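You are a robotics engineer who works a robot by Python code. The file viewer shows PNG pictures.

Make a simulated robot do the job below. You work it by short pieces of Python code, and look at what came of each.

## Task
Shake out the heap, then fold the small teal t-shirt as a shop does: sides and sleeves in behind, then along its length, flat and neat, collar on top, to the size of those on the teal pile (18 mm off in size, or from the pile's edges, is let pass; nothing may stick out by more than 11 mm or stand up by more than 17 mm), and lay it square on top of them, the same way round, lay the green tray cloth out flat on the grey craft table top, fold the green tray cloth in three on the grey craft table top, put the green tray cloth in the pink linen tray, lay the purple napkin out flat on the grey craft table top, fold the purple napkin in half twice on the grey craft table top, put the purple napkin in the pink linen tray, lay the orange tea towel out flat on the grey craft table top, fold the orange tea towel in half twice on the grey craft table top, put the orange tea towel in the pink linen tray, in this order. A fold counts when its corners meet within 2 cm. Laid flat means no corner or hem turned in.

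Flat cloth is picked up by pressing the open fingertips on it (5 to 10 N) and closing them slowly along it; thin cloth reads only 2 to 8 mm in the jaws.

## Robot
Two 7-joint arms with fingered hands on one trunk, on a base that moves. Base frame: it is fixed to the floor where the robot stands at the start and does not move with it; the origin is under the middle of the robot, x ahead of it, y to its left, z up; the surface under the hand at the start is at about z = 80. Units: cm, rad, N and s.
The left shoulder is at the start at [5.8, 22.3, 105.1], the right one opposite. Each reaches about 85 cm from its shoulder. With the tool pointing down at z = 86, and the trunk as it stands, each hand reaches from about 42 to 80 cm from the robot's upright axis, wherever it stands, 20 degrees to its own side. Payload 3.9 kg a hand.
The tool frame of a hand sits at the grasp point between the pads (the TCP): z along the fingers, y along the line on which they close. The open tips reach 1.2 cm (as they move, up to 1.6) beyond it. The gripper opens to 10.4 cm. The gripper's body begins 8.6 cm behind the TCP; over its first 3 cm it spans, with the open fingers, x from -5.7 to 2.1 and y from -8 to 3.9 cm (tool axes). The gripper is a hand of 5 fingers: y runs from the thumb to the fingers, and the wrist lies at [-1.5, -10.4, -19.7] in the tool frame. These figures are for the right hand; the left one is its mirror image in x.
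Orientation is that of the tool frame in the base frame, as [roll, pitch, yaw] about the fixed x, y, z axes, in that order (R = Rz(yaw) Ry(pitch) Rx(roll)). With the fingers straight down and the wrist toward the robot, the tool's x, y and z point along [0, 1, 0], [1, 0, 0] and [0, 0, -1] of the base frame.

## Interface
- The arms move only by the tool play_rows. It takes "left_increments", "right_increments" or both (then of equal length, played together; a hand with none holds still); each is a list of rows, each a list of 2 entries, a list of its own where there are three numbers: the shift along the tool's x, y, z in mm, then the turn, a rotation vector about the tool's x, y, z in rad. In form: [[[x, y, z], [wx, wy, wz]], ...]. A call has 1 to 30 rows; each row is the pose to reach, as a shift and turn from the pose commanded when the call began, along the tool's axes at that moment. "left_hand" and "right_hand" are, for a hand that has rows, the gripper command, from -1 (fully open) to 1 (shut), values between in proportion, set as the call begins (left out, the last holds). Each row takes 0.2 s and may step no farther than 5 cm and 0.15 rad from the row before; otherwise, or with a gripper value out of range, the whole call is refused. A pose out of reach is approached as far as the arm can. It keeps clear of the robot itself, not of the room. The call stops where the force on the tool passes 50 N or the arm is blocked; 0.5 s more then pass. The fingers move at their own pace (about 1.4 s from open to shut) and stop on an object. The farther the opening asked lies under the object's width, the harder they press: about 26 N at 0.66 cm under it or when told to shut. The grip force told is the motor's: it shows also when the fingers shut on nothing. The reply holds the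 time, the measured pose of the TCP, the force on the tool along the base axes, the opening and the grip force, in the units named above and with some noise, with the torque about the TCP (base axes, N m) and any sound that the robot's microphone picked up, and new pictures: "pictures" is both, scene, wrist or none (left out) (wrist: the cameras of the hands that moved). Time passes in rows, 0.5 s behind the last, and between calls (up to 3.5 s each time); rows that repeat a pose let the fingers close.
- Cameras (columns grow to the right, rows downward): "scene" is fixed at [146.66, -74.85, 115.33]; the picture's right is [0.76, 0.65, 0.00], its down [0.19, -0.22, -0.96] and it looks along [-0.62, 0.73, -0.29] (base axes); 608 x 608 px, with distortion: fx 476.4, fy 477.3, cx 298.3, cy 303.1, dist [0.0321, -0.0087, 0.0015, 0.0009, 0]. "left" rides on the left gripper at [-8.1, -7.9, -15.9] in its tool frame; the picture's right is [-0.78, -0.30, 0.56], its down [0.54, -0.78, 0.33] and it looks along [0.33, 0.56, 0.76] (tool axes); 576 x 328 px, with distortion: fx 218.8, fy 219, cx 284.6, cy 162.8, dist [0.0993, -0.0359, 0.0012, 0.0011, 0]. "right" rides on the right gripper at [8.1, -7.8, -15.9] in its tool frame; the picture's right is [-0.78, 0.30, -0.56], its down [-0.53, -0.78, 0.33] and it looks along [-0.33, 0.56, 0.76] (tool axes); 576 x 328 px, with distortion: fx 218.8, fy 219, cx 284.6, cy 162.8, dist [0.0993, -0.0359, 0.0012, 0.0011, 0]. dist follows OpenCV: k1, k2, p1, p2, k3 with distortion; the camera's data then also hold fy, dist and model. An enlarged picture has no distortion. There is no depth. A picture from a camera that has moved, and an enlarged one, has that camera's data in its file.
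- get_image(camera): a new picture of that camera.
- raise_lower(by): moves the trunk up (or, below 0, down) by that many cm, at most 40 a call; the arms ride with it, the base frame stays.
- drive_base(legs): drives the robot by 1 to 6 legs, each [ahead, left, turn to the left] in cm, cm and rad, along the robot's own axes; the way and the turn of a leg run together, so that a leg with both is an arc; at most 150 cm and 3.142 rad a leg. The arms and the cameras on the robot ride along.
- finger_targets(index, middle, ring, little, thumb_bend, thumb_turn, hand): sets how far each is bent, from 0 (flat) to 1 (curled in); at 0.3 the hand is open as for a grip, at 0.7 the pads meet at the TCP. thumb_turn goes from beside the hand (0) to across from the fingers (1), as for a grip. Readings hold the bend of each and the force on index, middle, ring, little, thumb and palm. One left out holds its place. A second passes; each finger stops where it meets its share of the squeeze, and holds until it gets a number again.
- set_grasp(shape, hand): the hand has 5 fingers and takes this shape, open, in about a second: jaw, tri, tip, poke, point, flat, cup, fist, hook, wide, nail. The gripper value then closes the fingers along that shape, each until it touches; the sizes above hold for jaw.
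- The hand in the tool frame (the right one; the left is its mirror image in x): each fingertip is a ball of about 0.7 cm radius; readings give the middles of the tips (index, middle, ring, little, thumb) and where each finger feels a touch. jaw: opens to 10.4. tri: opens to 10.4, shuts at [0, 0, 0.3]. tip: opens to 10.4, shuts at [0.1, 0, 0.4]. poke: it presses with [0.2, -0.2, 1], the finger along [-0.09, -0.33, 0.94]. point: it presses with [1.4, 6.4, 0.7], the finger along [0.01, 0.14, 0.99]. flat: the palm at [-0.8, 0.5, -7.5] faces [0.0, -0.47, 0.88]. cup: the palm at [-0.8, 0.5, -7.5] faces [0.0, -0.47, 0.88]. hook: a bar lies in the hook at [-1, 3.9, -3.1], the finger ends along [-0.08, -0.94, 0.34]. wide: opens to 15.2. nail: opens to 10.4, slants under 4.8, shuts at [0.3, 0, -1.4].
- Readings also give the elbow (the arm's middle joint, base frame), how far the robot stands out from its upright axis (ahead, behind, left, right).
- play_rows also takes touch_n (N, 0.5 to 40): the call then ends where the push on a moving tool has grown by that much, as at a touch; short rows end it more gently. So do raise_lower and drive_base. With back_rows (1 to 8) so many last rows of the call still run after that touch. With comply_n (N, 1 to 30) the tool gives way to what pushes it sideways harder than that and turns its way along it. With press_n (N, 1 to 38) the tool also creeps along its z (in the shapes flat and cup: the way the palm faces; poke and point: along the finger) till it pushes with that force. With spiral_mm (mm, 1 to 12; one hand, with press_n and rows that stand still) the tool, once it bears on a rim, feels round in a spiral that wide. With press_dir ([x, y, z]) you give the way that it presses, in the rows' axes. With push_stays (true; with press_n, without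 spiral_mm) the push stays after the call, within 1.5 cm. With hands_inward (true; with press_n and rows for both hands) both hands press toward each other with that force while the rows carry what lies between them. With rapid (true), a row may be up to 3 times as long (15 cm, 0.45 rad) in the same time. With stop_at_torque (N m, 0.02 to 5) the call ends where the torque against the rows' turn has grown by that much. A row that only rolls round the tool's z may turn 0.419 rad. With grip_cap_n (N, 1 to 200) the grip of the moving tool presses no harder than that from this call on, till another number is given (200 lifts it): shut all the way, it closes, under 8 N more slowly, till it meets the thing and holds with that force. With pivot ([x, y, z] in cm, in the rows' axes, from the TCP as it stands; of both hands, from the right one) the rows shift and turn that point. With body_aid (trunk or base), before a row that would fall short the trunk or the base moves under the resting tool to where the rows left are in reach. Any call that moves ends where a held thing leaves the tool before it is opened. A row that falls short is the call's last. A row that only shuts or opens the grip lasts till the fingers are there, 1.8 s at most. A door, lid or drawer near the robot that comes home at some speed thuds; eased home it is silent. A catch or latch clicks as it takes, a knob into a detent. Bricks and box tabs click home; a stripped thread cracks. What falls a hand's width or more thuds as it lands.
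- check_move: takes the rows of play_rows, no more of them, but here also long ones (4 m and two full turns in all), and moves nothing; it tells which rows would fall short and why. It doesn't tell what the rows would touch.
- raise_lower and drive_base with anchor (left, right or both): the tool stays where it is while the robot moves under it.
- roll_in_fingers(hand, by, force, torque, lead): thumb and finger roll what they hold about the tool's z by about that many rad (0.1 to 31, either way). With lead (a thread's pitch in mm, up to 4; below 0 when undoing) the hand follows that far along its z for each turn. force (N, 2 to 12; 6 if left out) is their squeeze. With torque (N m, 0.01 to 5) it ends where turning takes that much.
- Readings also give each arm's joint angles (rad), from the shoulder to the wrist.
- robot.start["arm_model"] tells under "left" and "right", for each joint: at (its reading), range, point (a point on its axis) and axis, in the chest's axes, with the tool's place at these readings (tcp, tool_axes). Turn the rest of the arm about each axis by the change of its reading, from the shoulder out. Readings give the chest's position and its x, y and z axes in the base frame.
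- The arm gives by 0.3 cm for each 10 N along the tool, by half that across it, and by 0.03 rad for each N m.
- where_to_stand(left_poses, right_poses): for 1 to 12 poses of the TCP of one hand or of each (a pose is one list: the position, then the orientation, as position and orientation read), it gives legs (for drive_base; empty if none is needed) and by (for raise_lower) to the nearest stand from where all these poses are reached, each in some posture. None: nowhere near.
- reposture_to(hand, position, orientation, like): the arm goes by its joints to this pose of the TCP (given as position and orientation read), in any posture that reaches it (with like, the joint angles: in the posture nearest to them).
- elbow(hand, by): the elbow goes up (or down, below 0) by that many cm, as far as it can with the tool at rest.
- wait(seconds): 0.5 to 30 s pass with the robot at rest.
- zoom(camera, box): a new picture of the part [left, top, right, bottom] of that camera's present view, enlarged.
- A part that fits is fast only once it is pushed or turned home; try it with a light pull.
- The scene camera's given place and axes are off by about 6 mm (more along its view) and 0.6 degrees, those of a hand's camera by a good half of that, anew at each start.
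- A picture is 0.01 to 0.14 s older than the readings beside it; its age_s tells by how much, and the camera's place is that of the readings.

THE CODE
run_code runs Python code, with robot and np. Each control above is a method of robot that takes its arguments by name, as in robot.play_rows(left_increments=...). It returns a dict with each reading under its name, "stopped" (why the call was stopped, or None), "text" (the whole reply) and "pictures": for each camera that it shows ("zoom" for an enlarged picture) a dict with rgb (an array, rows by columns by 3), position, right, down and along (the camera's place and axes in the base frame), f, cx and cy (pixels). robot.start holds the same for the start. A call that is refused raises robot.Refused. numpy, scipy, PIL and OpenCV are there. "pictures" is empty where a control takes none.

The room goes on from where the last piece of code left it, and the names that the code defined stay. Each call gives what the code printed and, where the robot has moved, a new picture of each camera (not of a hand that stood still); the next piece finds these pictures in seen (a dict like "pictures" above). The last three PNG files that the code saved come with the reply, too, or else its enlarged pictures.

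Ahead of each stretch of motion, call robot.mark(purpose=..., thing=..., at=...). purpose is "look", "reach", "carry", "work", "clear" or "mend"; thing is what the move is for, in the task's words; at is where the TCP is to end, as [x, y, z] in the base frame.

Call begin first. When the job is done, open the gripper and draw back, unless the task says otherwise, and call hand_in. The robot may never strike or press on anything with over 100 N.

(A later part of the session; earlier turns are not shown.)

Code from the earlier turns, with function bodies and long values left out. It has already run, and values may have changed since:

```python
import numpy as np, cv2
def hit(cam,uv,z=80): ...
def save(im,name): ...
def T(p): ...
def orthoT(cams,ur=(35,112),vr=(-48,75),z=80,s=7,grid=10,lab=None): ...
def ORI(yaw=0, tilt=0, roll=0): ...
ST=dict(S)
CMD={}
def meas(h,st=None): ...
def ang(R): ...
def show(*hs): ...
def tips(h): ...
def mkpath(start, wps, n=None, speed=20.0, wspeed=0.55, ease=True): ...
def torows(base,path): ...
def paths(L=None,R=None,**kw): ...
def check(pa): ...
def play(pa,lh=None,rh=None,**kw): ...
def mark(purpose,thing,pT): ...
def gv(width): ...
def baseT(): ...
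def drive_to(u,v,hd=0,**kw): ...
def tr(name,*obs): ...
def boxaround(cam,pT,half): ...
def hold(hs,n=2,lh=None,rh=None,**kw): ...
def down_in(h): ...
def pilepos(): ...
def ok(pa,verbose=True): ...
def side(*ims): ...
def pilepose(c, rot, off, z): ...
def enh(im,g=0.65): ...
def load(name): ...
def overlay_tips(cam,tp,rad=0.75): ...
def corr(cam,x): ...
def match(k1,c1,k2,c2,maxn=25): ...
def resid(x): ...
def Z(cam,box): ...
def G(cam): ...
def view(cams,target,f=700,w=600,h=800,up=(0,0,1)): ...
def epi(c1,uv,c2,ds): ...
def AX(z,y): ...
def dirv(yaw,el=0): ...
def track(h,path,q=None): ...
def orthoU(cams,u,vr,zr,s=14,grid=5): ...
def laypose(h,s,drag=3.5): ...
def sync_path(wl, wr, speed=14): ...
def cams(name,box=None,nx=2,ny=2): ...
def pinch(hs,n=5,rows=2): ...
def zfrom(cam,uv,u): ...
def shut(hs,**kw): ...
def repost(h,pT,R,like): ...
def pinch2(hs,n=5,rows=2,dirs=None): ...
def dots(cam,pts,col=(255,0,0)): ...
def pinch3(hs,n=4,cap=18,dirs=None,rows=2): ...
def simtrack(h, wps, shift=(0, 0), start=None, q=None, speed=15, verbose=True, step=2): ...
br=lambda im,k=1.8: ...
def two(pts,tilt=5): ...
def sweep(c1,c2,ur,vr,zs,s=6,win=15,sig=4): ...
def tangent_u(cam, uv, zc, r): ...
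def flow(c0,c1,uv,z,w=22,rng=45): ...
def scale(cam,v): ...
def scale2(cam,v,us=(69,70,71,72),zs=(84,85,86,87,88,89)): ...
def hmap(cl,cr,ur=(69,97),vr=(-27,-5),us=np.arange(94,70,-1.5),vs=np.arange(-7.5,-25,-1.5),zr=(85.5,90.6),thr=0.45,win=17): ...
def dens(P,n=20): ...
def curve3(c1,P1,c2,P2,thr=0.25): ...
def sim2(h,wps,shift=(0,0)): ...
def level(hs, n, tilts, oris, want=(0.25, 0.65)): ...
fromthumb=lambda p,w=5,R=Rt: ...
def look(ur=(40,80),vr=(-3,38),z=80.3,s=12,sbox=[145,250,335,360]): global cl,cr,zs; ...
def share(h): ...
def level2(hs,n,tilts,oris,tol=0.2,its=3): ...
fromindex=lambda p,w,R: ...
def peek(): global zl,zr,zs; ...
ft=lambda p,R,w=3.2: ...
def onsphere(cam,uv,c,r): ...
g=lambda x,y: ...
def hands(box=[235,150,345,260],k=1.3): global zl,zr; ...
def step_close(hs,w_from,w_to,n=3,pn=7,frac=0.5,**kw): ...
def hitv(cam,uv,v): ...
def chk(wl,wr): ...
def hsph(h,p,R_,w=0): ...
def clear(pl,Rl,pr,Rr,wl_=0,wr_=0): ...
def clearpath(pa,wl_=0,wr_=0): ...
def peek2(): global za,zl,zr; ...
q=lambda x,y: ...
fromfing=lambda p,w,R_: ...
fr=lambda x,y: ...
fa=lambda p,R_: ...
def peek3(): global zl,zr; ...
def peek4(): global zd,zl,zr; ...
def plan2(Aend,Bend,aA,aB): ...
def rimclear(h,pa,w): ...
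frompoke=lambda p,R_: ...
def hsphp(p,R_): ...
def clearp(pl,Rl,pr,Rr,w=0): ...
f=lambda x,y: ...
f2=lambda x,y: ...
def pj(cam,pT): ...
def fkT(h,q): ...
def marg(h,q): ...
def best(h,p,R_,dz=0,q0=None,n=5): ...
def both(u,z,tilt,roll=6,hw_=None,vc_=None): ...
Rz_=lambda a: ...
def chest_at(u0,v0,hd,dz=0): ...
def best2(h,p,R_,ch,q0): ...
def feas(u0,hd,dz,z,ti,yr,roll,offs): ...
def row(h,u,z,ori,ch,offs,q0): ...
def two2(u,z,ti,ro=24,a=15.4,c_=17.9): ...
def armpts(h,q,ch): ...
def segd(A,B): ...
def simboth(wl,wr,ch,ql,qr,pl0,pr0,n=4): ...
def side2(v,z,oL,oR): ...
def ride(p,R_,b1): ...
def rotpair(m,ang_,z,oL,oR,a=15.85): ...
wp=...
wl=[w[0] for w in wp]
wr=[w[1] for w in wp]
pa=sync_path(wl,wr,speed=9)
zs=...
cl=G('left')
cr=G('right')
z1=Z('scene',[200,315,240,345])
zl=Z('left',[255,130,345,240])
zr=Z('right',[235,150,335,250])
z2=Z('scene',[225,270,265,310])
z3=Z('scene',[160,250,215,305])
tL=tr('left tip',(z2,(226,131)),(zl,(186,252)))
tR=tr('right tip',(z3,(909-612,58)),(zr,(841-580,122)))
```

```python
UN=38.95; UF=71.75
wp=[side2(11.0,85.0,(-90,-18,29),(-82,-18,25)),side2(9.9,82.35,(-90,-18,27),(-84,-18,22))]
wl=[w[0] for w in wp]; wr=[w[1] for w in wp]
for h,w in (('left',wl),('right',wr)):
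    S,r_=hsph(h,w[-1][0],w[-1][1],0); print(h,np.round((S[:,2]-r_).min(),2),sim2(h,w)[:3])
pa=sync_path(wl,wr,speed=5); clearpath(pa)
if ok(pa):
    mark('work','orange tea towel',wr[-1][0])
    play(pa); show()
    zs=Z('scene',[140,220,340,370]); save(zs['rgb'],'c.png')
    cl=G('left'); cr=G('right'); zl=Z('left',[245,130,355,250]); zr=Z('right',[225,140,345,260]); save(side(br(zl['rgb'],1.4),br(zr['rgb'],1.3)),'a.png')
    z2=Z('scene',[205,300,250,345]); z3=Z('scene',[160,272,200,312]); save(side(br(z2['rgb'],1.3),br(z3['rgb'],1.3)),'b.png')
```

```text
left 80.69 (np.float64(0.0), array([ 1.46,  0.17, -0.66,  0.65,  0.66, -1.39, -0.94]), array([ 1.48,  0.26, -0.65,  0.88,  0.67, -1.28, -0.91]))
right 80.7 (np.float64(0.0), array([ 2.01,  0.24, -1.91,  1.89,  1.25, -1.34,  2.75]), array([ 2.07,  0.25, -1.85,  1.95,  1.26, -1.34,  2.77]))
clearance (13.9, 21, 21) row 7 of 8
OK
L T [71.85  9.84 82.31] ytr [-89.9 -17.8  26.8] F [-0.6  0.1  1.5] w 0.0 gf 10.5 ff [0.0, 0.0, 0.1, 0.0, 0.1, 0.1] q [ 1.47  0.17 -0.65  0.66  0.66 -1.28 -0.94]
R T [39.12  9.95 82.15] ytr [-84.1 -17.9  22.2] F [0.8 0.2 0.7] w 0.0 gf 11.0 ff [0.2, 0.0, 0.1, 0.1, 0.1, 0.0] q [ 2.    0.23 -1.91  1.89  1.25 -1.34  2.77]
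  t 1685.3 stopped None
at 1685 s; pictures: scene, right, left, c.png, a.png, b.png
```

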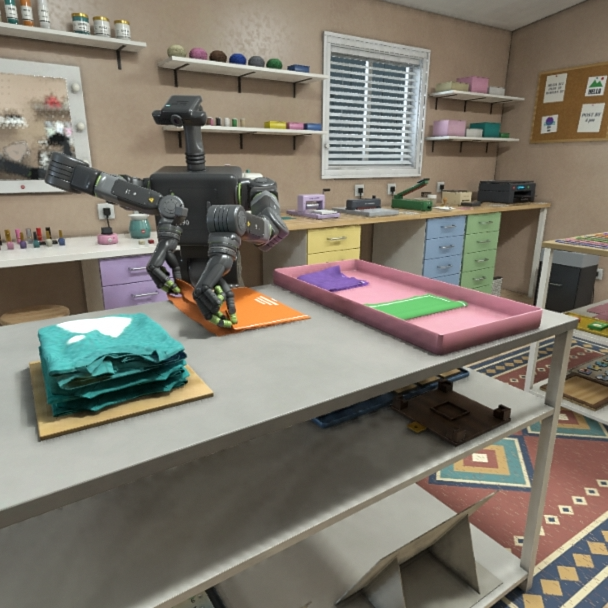

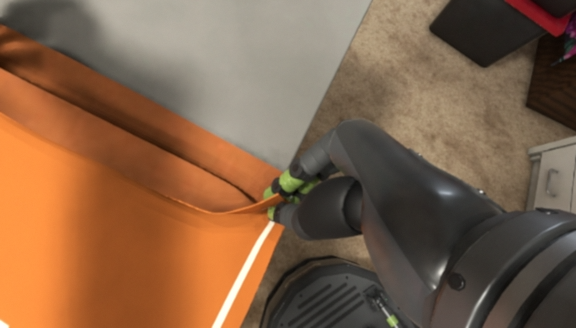

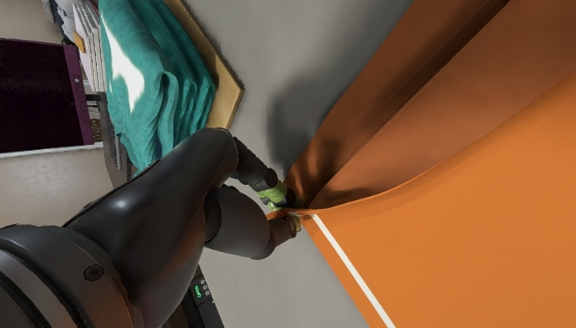

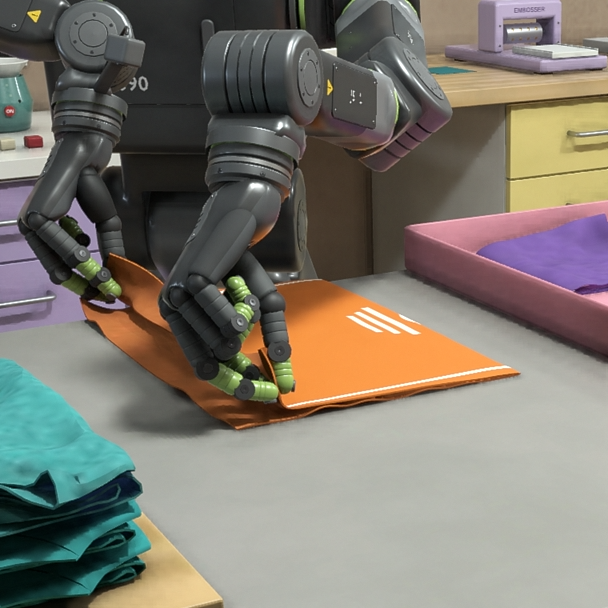

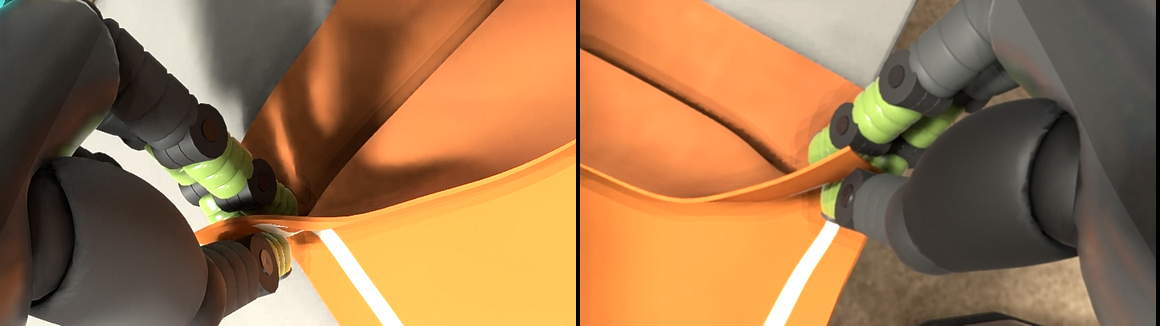

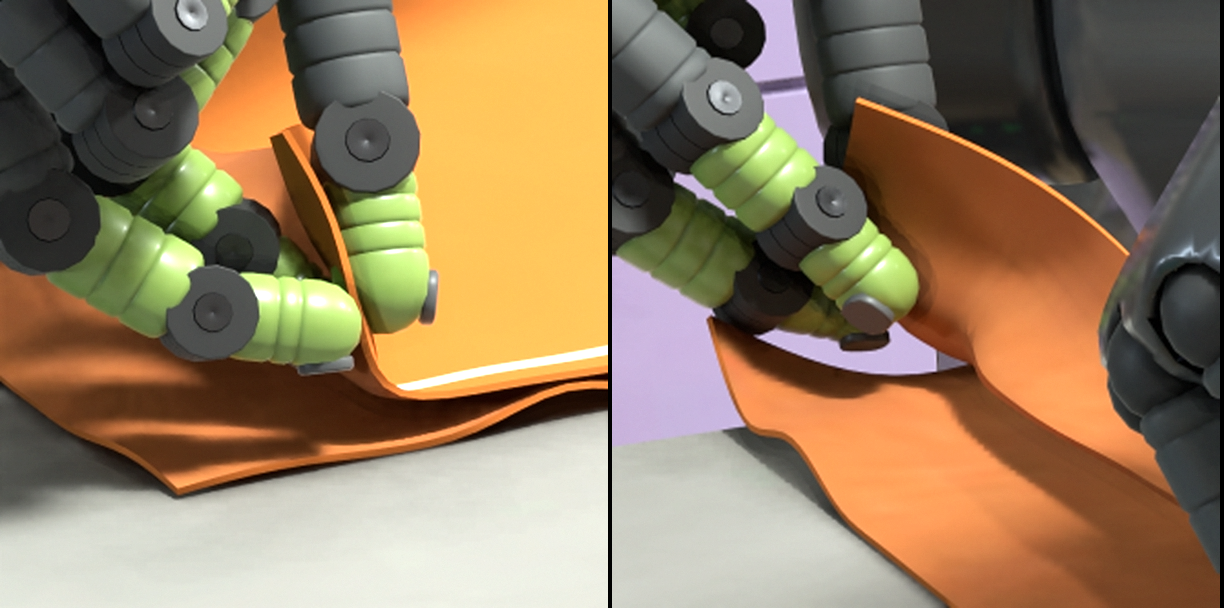

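```python
mark('clear','orange tea towel',(39,3,88))
wp=[side2(8.1,82.65,(-90,-11,24),(-85,-11,18))]
play(paths(L=[wp[0][0]],R=[wp[0][1]],n=3),lh=gv(2.2),rh=gv(2.2))
wp=[side2(6.6,82.3,(-90,-3,20),(-86,-3,14)),side2(5.0,82.25,(-90,3,18),(-86,3,12)),side2(3.8,83.5,(-90,4,20),(-85,3,14)),side2(4.0,89,(-88,4,26),(-82,2,20))]
wl=[w[0] for w in wp]; wr=[w[1] for w in wp]
for h,w in (('left',wl),('right',wr)):
    print(h,[np.round((lambda S,r_:(S[:,2]-r_).min())(*hsph(h,x[0],x[1],2.2)),2) for x in w],np.round(hsph(h,w[1][0],w[1][1],2.2)[0][2],1),sim2(h,w)[:3])
pa=sync_path(wl,wr,speed=5); clearpath(pa,2.2,2.2)
if ok(pa):
    play(pa); show()
    zs=Z('scene',[140,220,340,370]); save(zs['rgb'],'c.png')
    cl=G('left'); cr=G('right'); zl=Z('left',[245,130,405,300]); zr=Z('right',[185,140,345,310]); save(side(br(zl['rgb'],1.3),br(zr['rgb'],1.2)),'a.png')
    z2=Z('scene',[200,300,250,350]); z3=Z('scene',[160,275,200,315]); save(side(br(z2['rgb'],1.3),br(z3['rgb'],1.3)),'b.png')
```

```text
left [np.float64(80.8), np.float64(80.96), np.float64(82.22), np.float64(87.66)] [71.8  6.8 81.9] (np.float64(0.0), array([ 1.47,  0.13, -0.56,  0.47,  0.75, -1.19, -1.06]), array([ 1.49,  0.17, -0.45,  0.74,  0.87, -1.07, -0.86]))
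right [np.float64(80.85), np.float64(81.02), np.float64(82.24), np.float64(87.63)] [38.9  6.8 81.9] (np.float64(0.0), array([ 2.04,  0.07, -2.04,  1.76,  1.22, -1.57,  2.63]), array([ 2.19,  0.21, -1.96,  1.9 ,  1.28, -1.47,  2.69]))
clearance (12.3, 21, 21) row 2 of 12
OK
L T [71.93  3.93 88.94] ytr [-88.1   4.1  26.1] F [ 0.4 -0.2 -0.2] w 2.27 gf 0.0 ff [0.1, 0.0, 0.0, 0.0, 0.0, 0.0] q [ 1.47  0.18 -0.5   0.76  0.75 -1.13 -0.86]
R T [39.09  4.05 88.99] ytr [-81.9   2.2  20.1] F [ 0.4 -0.3 -0.4] w 2.32 gf 0.1 ff [0.0, 0.0, 0.0, 0.0, 0.0, 0.1] q [ 2.16  0.23 -1.92  1.91  1.2  -1.57  2.62]
  t 1690.0 stopped None
at 1690 s; pictures: scene, right, left, c.png, a.png, b.png
```

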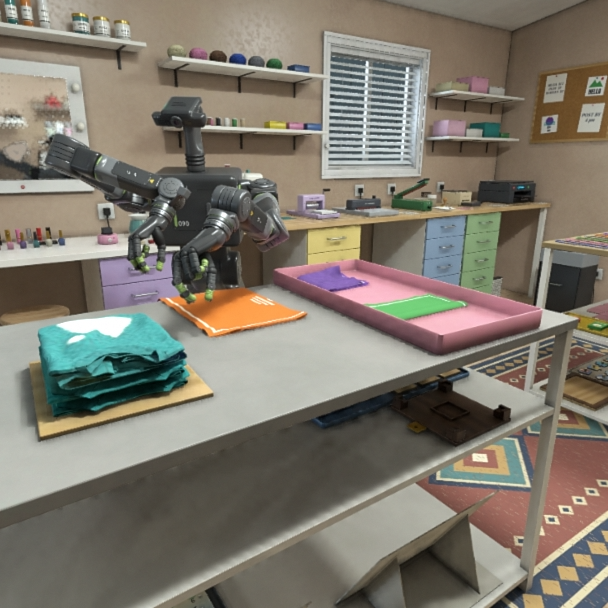

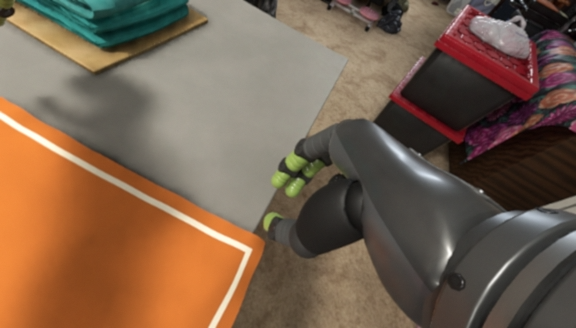

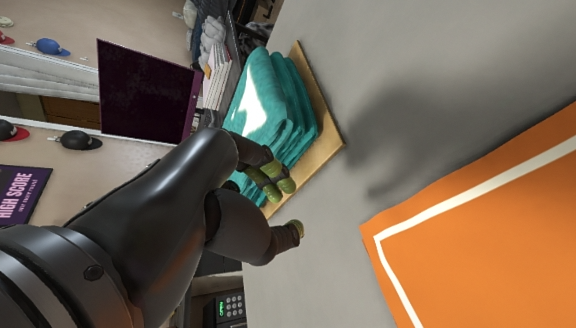

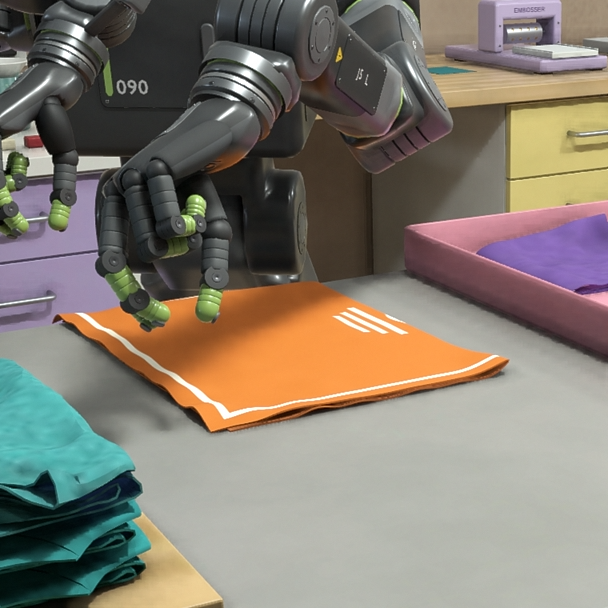

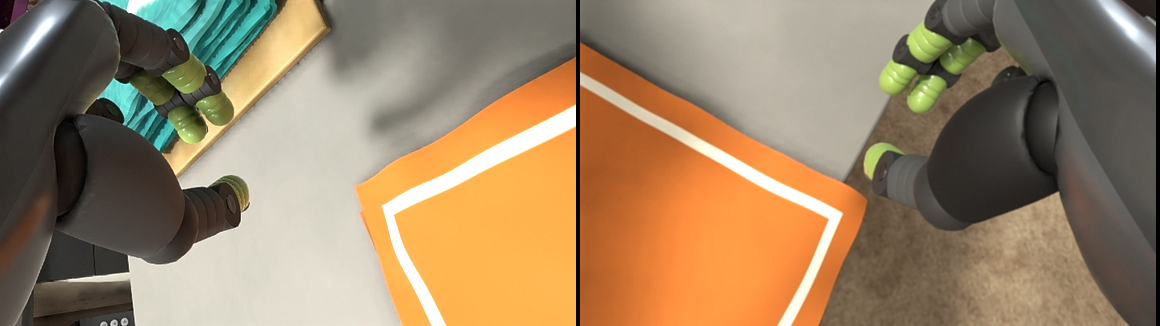

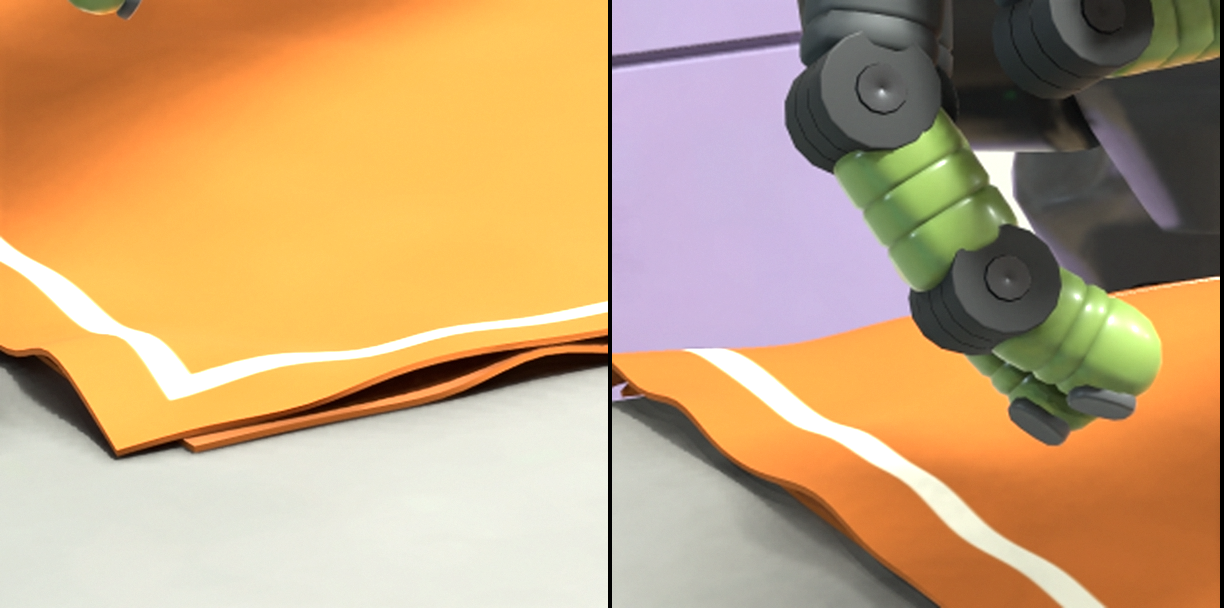

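```python
z3=Z('scene',[150,285,180,315]); zr=Z('right',[225,210,285,270]); z4=Z('scene',[285,300,315,330]); save(side(br(z3['rgb'],1.4),br(zr['rgb'],1.2)),'a.png'); save(br(z4['rgb'],1.2),'c.png')
tr('top far',(z2,(118,455)),(zl,(357,185))); tr('bottom far',(z2,(195,449)),(zl,(361,212)))
save(side(orthoT([G('right')],(33,60),(0,34),80.6,s=14,grid=5),orthoT([zs],(33,78),(0,34),80.6,s=12,grid=5)),'b.png')
```

```text
top far [72.52  5.47 79.97] [0.17 0.17]
bottom far [72.98  6.73 79.96] [0.14 0.14]
at 1690 s; pictures: a.png, c.png, b.png
```

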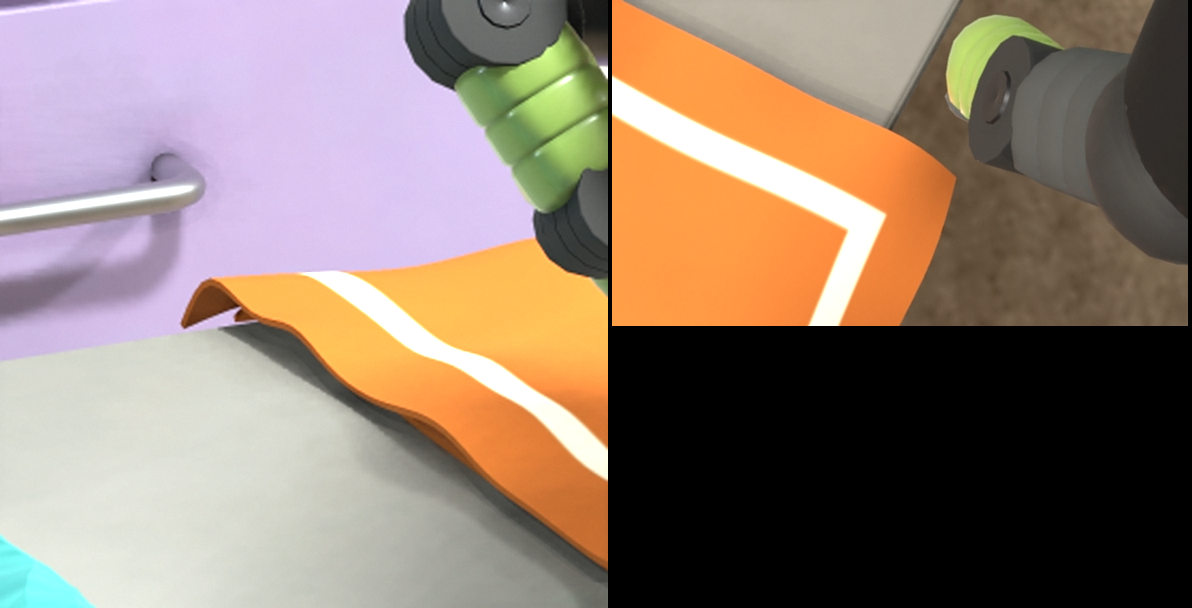

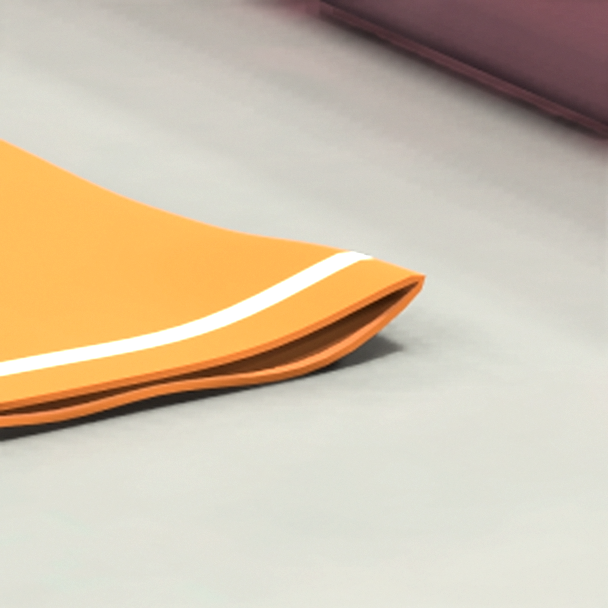

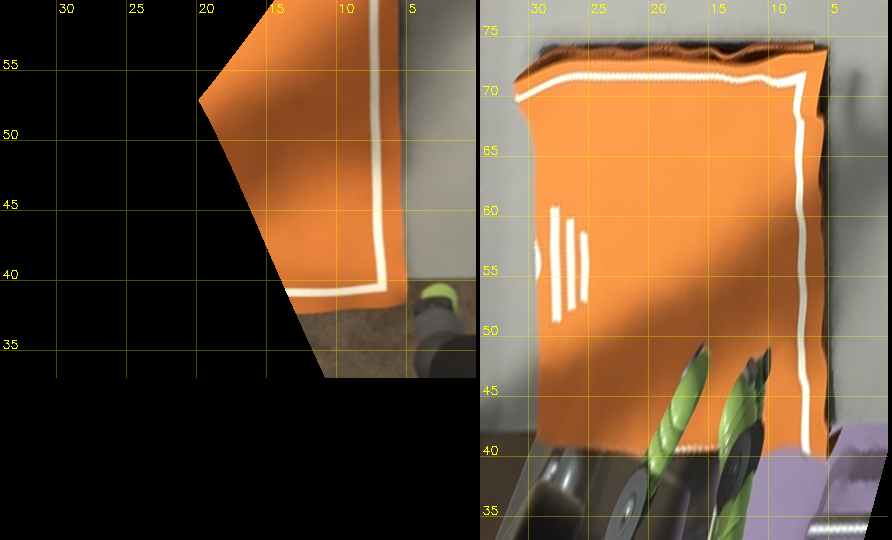

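```python
mark('reach','orange tea towel',(37,7.8,80))
drive_to(-9,17.6,0); show()
RGR=ORI(0,46,10); RGL=ORI(0,46,-10); w2=5.2
pR=fromthumb((35.6,7.9,77.3),w2,RGR); pL=fromthumb((35.6,27.3,77.3),w2,RGL); print(np.round(pR,1),np.round(pL,1))
a=T(CMD['left'][0]); b=T(CMD['right'][0])
wl=[(np.array([52,31,92.]),ORI(-25,22,8)),(np.array([38.5,27.6,89.]),ORI(-5,38,-6)),(pL+[-1.2,0,3.2],RGL),(pL+[0,0,0.5],RGL)]
wr=[(np.array([41,10,91.]),ORI(-25,18,16)),(np.array([37,8,88.]),ORI(-5,38,11)),(pR+[-1.2,0,3.2],RGR),(pR+[0,0,0.5],RGR)]
print(sim2('left',wl)); print(sim2('right',wr))
pa=sync_path(wl,wr,speed=15); clearpath(pa,w2,w2); print(len(pa['left'])); ok(pa)
for h,p,R_ in (('left',pL,RGL),('right',pR,RGR)):
    S,r_=hsph(h,p+[0,0,0.5],R_,w2); print(h,np.round(S[:3],1).tolist(),[(np.round(s,1).tolist(),float(rr)) for s,rr in zip(S[2:],r_[2:]) if s[0]+rr>37.3 and s[2]-rr<81.2])
```

```text
base [-8.95 17.44 -0.29] None
L T [70.35 33.99 88.95] ytr [-53.5   4.3  26.1] F [-0.7  1.2  0.9] w 2.27 gf 0.1 ff [0.0, 0.1, 0.0, 0.0, 0.1, 0.1] q [ 1.47  0.17 -0.5   0.76  0.75 -1.13 -0.86]
R T [43.12 15.44 88.93] ytr [-47.4   2.2  19.9] F [-0.8 -0.4  0.4] w 2.32 gf 0.1 ff [0.1, 0.0, 0.0, 0.0, 0.0, 0.0] q [ 2.16  0.23 -1.92  1.91  1.2  -1.57  2.62]
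  t 1692.2 stopped None
[37.7  7.9 79.9] [37.7 27.3 79.9]
(np.float64(0.97), array([ 0.48,  0.21, -1.06,  0.92, -0.67, -1.53, -0.75]), array([ 1.41,  0.74, -0.31,  2.49,  0.72, -1.18,  1.39]), array([ 0.53,  0.74, -1.06,  2.37, -0.67, -1.19,  1.39]), array([ 7., 60., 81.]))
(np.float64(0.96), array([ 1.88,  0.26, -2.55,  1.95, -0.3 , -1.86,  2.43]), array([ 2.3 ,  0.44, -1.93,  2.49,  1.17, -1.5 ,  2.65]), array([ 1.88,  0.4 , -2.55,  2.36, -0.3 , -1.83,  2.46]), array([ 28., -17., 107.]))
clearance (3.6, 21, 21) row 10 of 16
16
left hand would fall short: row 13, 14 (row 13: joint 4 at its end (1 is at the shoulder); short by 2.3 cm and 0.07 rad; another posture of the arm reaches the last pose; with body_aid the robot looks for a place from which the rows are in reach)
left [[40.1, 26.5, 82.6], [40.4, 28.2, 82.4], [35.6, 27.3, 77.8]] []
right [[40.1, 8.7, 82.6], [40.4, 7.0, 82.4], [35.6, 7.9, 77.8]] []
at 1692 s; pictures: scene, right, left
```

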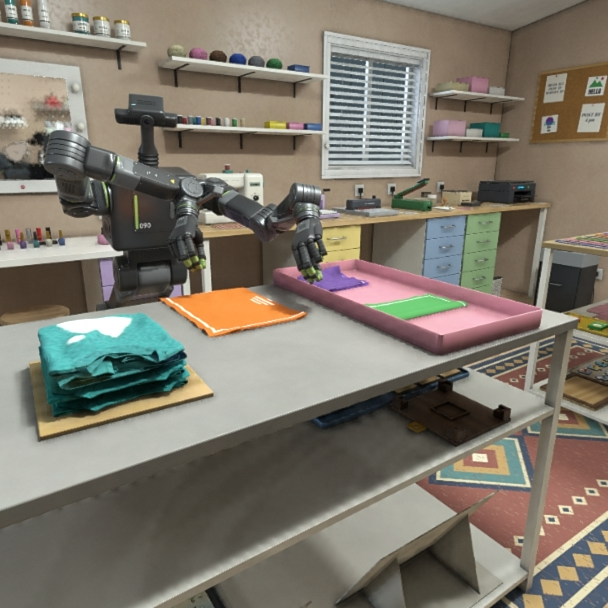

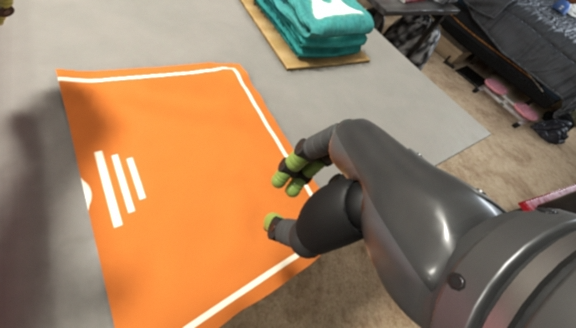

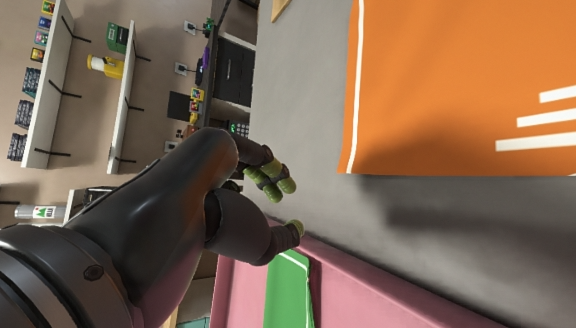

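```python
wl=[(np.array([52,30.5,91.]),ORI(-25,12,8)),(np.array([40.5,27.6,87.]),ORI(-6,18,-6)),(np.array([37.9,27.3,83.]),ORI(0,32,-10)),(pL+[0,0,0.5],RGL)]
wr=[(np.array([42,10.5,89.5]),ORI(-25,10,16)),(np.array([39.5,8,86.5]),ORI(-6,18,11)),(np.array([37.9,7.9,83.]),ORI(0,32,10)),(pR+[0,0,0.5],RGR)]
print(sim2('left',wl)); print(sim2('right',wr))
pa=sync_path(wl,wr,speed=15); clearpath(pa,w2,w2); print(len(pa['left']))
if ok(pa):
    play(pa,lh=gv(w2),rh=gv(w2)); show(); print(np.round(T(np.array(ST['left_elbow']))),np.round(T(np.array(ST['right_elbow']))))
    zl=Z('left',[235,140,365,270]); zr=Z('right',[210,140,340,270]); save(side(br(zl['rgb'],1.5),br(zr['rgb'],1.3)),'a.png')
    zs=Z('scene',[140,220,340,370]); save(zs['rgb'],'c.png')
```

```text
(np.float64(0.0), array([ 0.07,  0.2 , -0.54,  0.89, -0.55, -1.77, -0.75]), array([ 1.42,  0.34, -0.38,  2.45,  0.72, -0.84,  0.81]), array([ 0.07,  0.34, -0.53,  2.37, -0.55, -0.84,  0.81]), array([-4., 50., 73.]))
(np.float64(0.0), array([ 1.83,  0.26, -2.48,  1.95, -0.35, -1.8 ,  2.21]), array([ 2.25,  0.6 , -1.93,  2.44,  1.17, -1.28,  2.57]), array([ 1.83,  0.47, -2.48,  2.36, -0.35, -1.8 ,  2.38]), array([ 27., -19., 105.]))
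clearance (3.4, 21, 21) row 8 of 17
17
OK
L T [37.77 27.41 80.5 ] ytr [ -0.   45.8 -10. ] F [ 0.2 -0.2  0.7] w 5.09 gf 0.1 ff [0.1, 0.0, 0.0, 0.1, 0.0, 0.1] q [ 0.1   0.38 -0.55  2.38 -0.55 -0.87  0.85]
R T [37.72  7.79 80.48] ytr [ 0.  45.9 10. ] F [-0.2 -0.3  0.1] w 5.12 gf 0.1 ff [0.0, 0.1, 0.0, 0.0, 0.0, 0.1] q [ 1.61  0.65 -2.22  2.37 -0.47 -1.68  2.11]
  t 1696.6 stopped None
[-3. 51. 73.] [ 24. -23.  99.]
at 1697 s; pictures: scene, right, left, a.png, c.png
```

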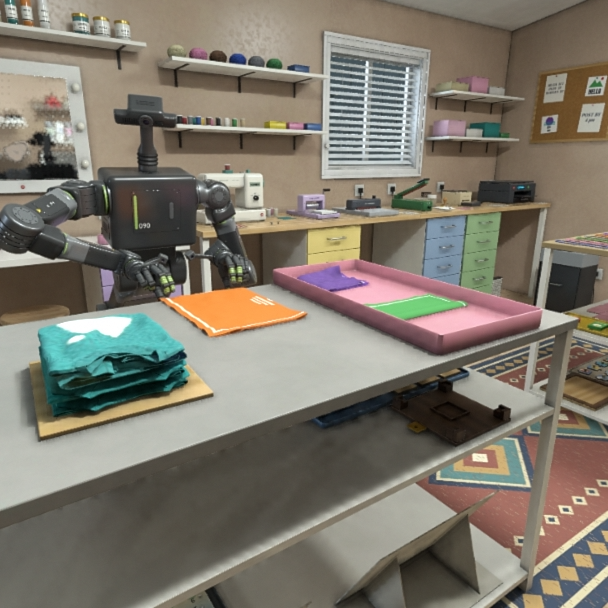

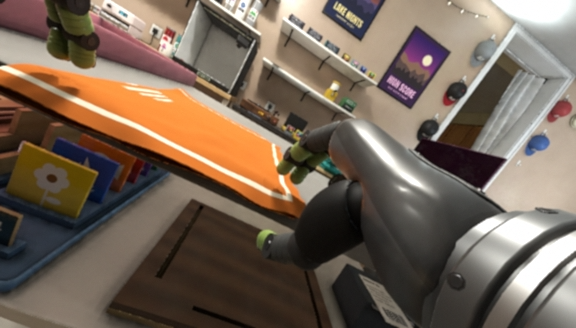

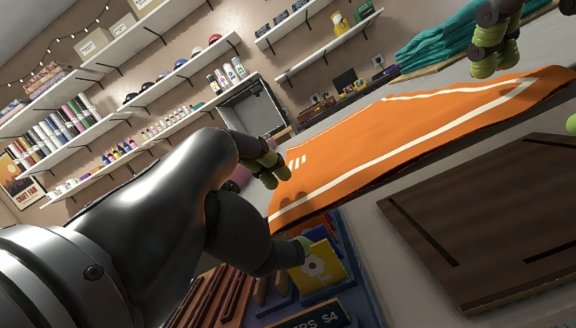

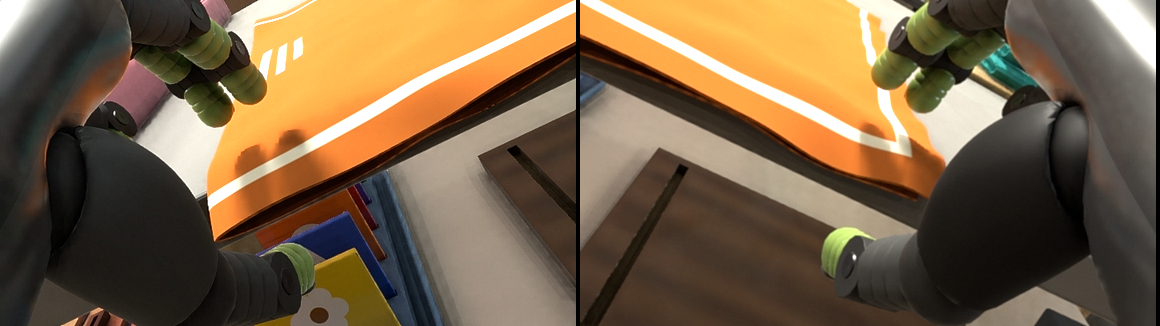

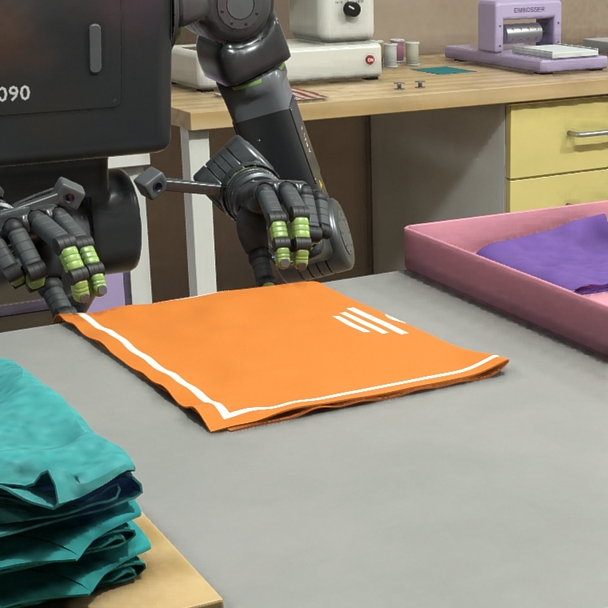

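```python
a1=Z('left',[255,200,305,250]); a2=Z('right',[0,50,50,110]); b1=Z('right',[260,190,310,235]); b2=Z('left',[526,55,576,100])
save(side(br(a1['rgb'],1.6),br(a2['rgb'],1.4)),'a.png'); save(side(br(b1['rgb'],1.6),br(b2['rgb'],1.4)),'b.png')
```

```text
at 1697 s; pictures: a.png, b.png
```

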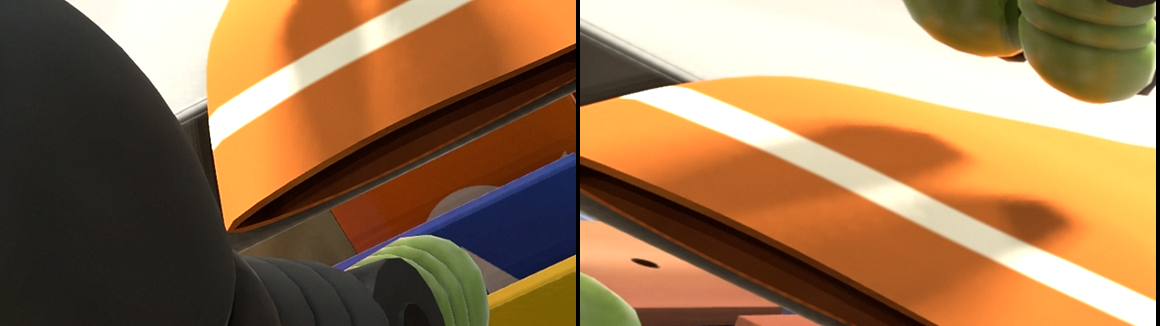

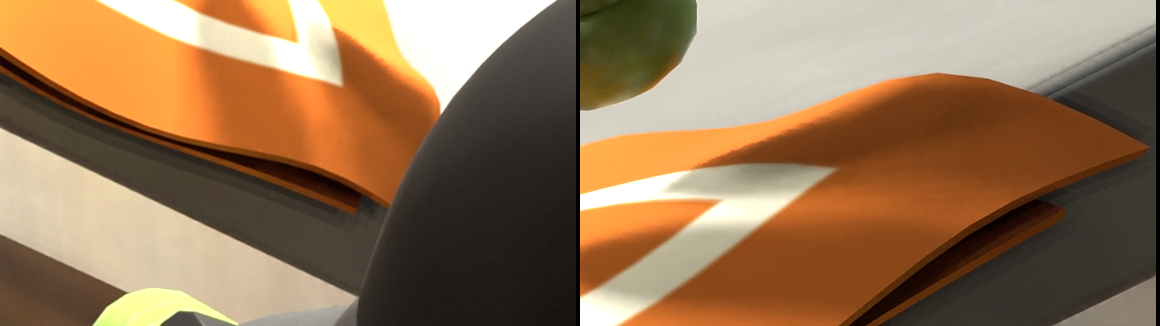

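```python
Bb=tr('bottom C0',(b1,(354,211)),(b2,(1063-580,214))); St=tr('stripe corner',(b1,(342,86)),(b2,(837-580,169)))
print('top C2',[np.round(hitv(b2,(1147-580,147),v),1).tolist() for v in (4.6,4.9,5.2)])
Sx=tr('stripe at crease',(a1,(214,150)),(a2,(617-580,97)))
print('crease end',[np.round(hitv(a1,(229,232),v),1).tolist() for v in (Sx[1]-0.2,Sx[1],Sx[1]+0.2)])
curve3(a1,[(350,153),(450,100),(560,52)],a2,[(0,160),(120,222),(240,285),(330,326)],0.4)
```

```text
bottom C0 [38.26  5.77 79.4 ] [0.03 0.03]
stripe corner [39.52  6.34 80.36] [0.02 0.02]
top C2 [[38.7, 4.6, 79.5], [38.4, 4.9, 79.6], [38.0, 5.2, 79.8]]
stripe at crease [38.38 29.69 79.73] [0.01 0.01]
crease end [[36.9, 29.5, 79.2], [37.3, 29.7, 79.0], [37.8, 29.9, 78.8]]
(350, 153) [[44.0, 29.9, 76.3]]
(450, 100) [[33.3, 25.2, 81.0], [39.5, 26.7, 78.3]]
(560, 52) [[31.8, 23.7, 81.7], [36.3, 24.4, 79.7]]
at 1697 s; pictures: none, as the robot has not moved
```

```python
wl=[(fromthumb(p,w2,RGL),RGL) for p in [(37.6,27.5,77.25),(38.7,27.6,77.4),(38.8,27.6,79),(38.8,27.6,80.4)]]
wr=[(fromthumb(p,w2,RGR),RGR) for p in [(37.6,7.7,77.5),(38.8,7.6,77.8),(38.95,7.6,79.3),(39.0,7.6,80.9)]]
pa=sync_path(wl,wr,speed=4); clearpath(pa,w2,w2)
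if ok(pa):
    mark('reach','orange tea towel',(39.8,7.6,81.8))
    play(pa); show(); print(np.round(tips('left')[4],2),np.round(tips('right')[4],2))
    a1=Z('left',[250,190,340,280]); b1=Z('right',[225,190,315,280]); a2=Z('right',[0,40,90,160]); b2=Z('left',[486,60,576,160])
    save(side(br(a1['rgb'],1.5),br(a2['rgb'],1.3)),'a.png'); save(side(br(b1['rgb'],1.4),br(b2['rgb'],1.3)),'b.png')
    z3=Z('scene',[150,280,180,310]); z4=Z('scene',[225,270,260,305]); save(side(br(z3['rgb'],1.3),br(z4['rgb'],1.3)),'c.png')
```

```text
clearance (4.6, 21, 21) row 0 of 9
OK
L T [40.85 27.68 82.88] ytr [ -0.   45.8 -10. ] F [ 0.4  0.8 -0.4] w 5.12 gf 0.0 ff [0.0, 0.0, 0.0, 0.0, 0.1, 0.1] q [ 0.24  0.38 -0.53  2.35 -0.42 -0.94  0.8 ]
R T [41.42  7.63 83.34] ytr [-0.1 45.8 10.1] F [ 0.2  0.5 -0.5] w 5.15 gf 0.0 ff [0.1, 0.0, 0.0, 0.0, 0.1, 0.1] q [ 1.66  0.72 -2.1   2.33 -0.37 -1.54  2.06]
  t 1698.9 stopped None
[38.64 27.66 80.22] [39.25  7.76 80.67]
at 1699 s; pictures: scene, right, left, a.png, b.png, c.png
```

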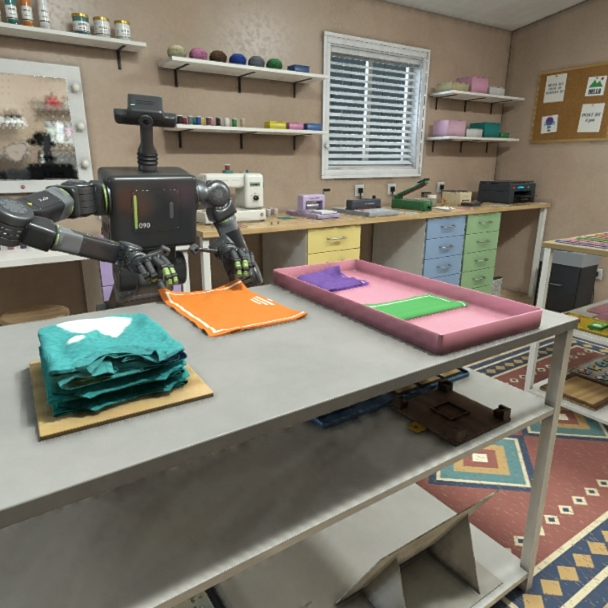

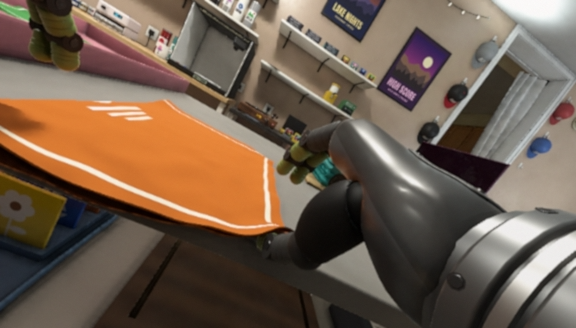

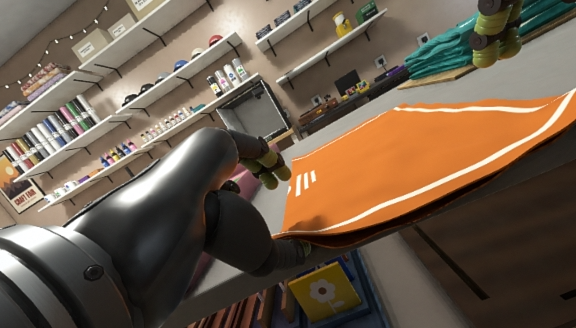

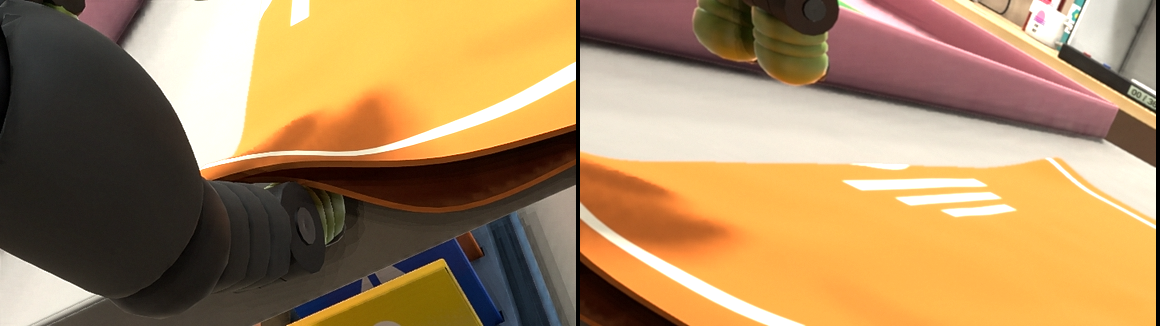

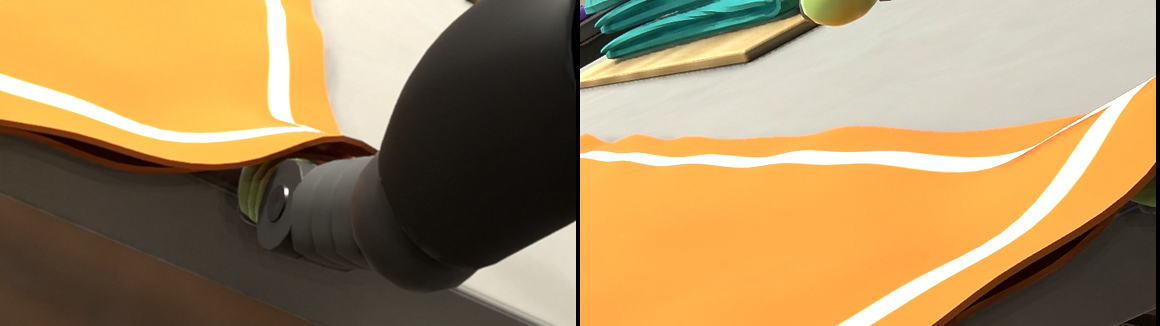

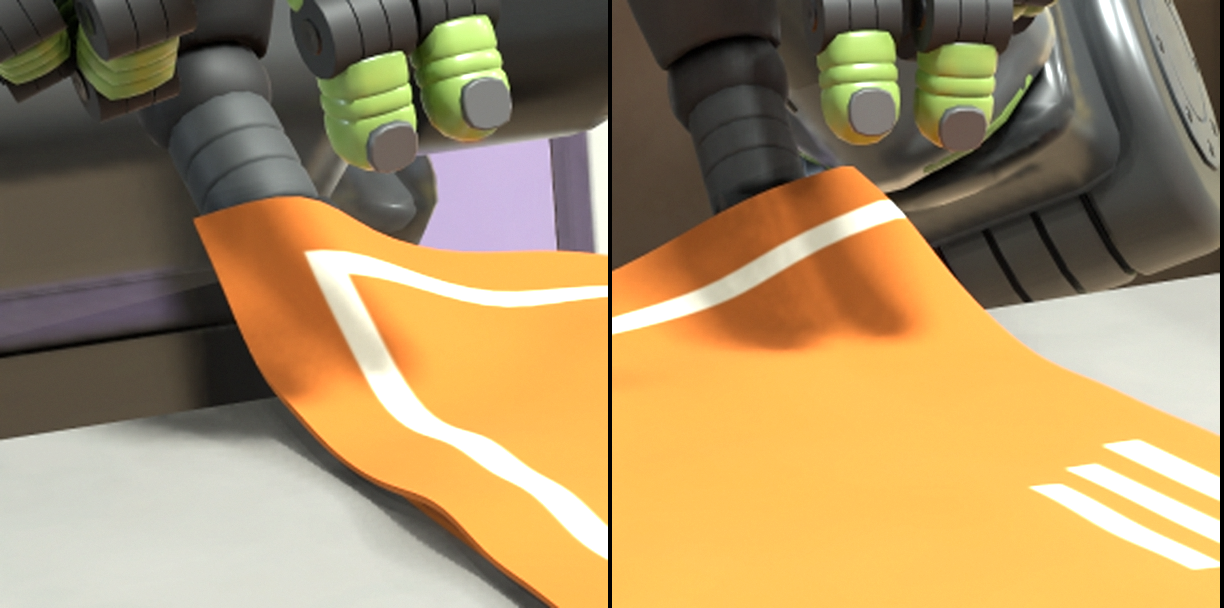

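```python
play(paths(L=[(fromthumb((38.95,27.6,80.6),3.2,RGL),RGL)],R=[(fromthumb((39.25,7.6,81.0),3.2,RGR),RGR)],n=2),lh=gv(3.2),rh=gv(3.2))
play(paths(L=[(fromthumb((39.05,27.6,80.95),1.4,RGL),RGL)],R=[(fromthumb((39.4,7.6,81.2),1.4,RGR),RGR)],n=2),lh=gv(1.4),rh=gv(1.4))
pa=paths(L=[(np.array([39.35,27.6,81.8]),RGL)],R=[(np.array([39.7,7.6,82.0]),RGR)],n=2); pa={h:v+[v[-1]]*3 for h,v in pa.items()}; play(pa,lh=1,rh=1,grip_cap_n=10.5); show()
zl=Z('left',[250,160,340,250]); zr=Z('right',[235,160,325,250]); save(side(br(zl['rgb'],1.5),br(zr['rgb'],1.3)),'a.png')
z3=Z('scene',[150,280,180,310]); z4=Z('scene',[225,270,260,305]); save(side(br(z3['rgb'],1.3),br(z4['rgb'],1.3)),'c.png')
```

```text
L T [39.44 27.55 81.74] ytr [ -0.   45.8 -10. ] F [ 0.3 -1.4  1.5] w 0.04 gf 10.9 ff [0.0, 0.1, 0.0, 0.0, 0.1, 0.0] q [ 0.17  0.37 -0.54  2.37 -0.48 -0.91  0.82]
R T [39.93  7.59 81.94] ytr [ 0.  46.1 10.1] F [0.  0.5 1.6] w 0.0 gf 9.9 ff [0.0, 0.0, 0.0, 0.1, 0.6, 0.1] q [ 1.61  0.71 -2.12  2.34 -0.43 -1.58  2.06]
  t 1702.3 stopped None
at 1703 s; pictures: scene, right, left, a.png, c.png
```

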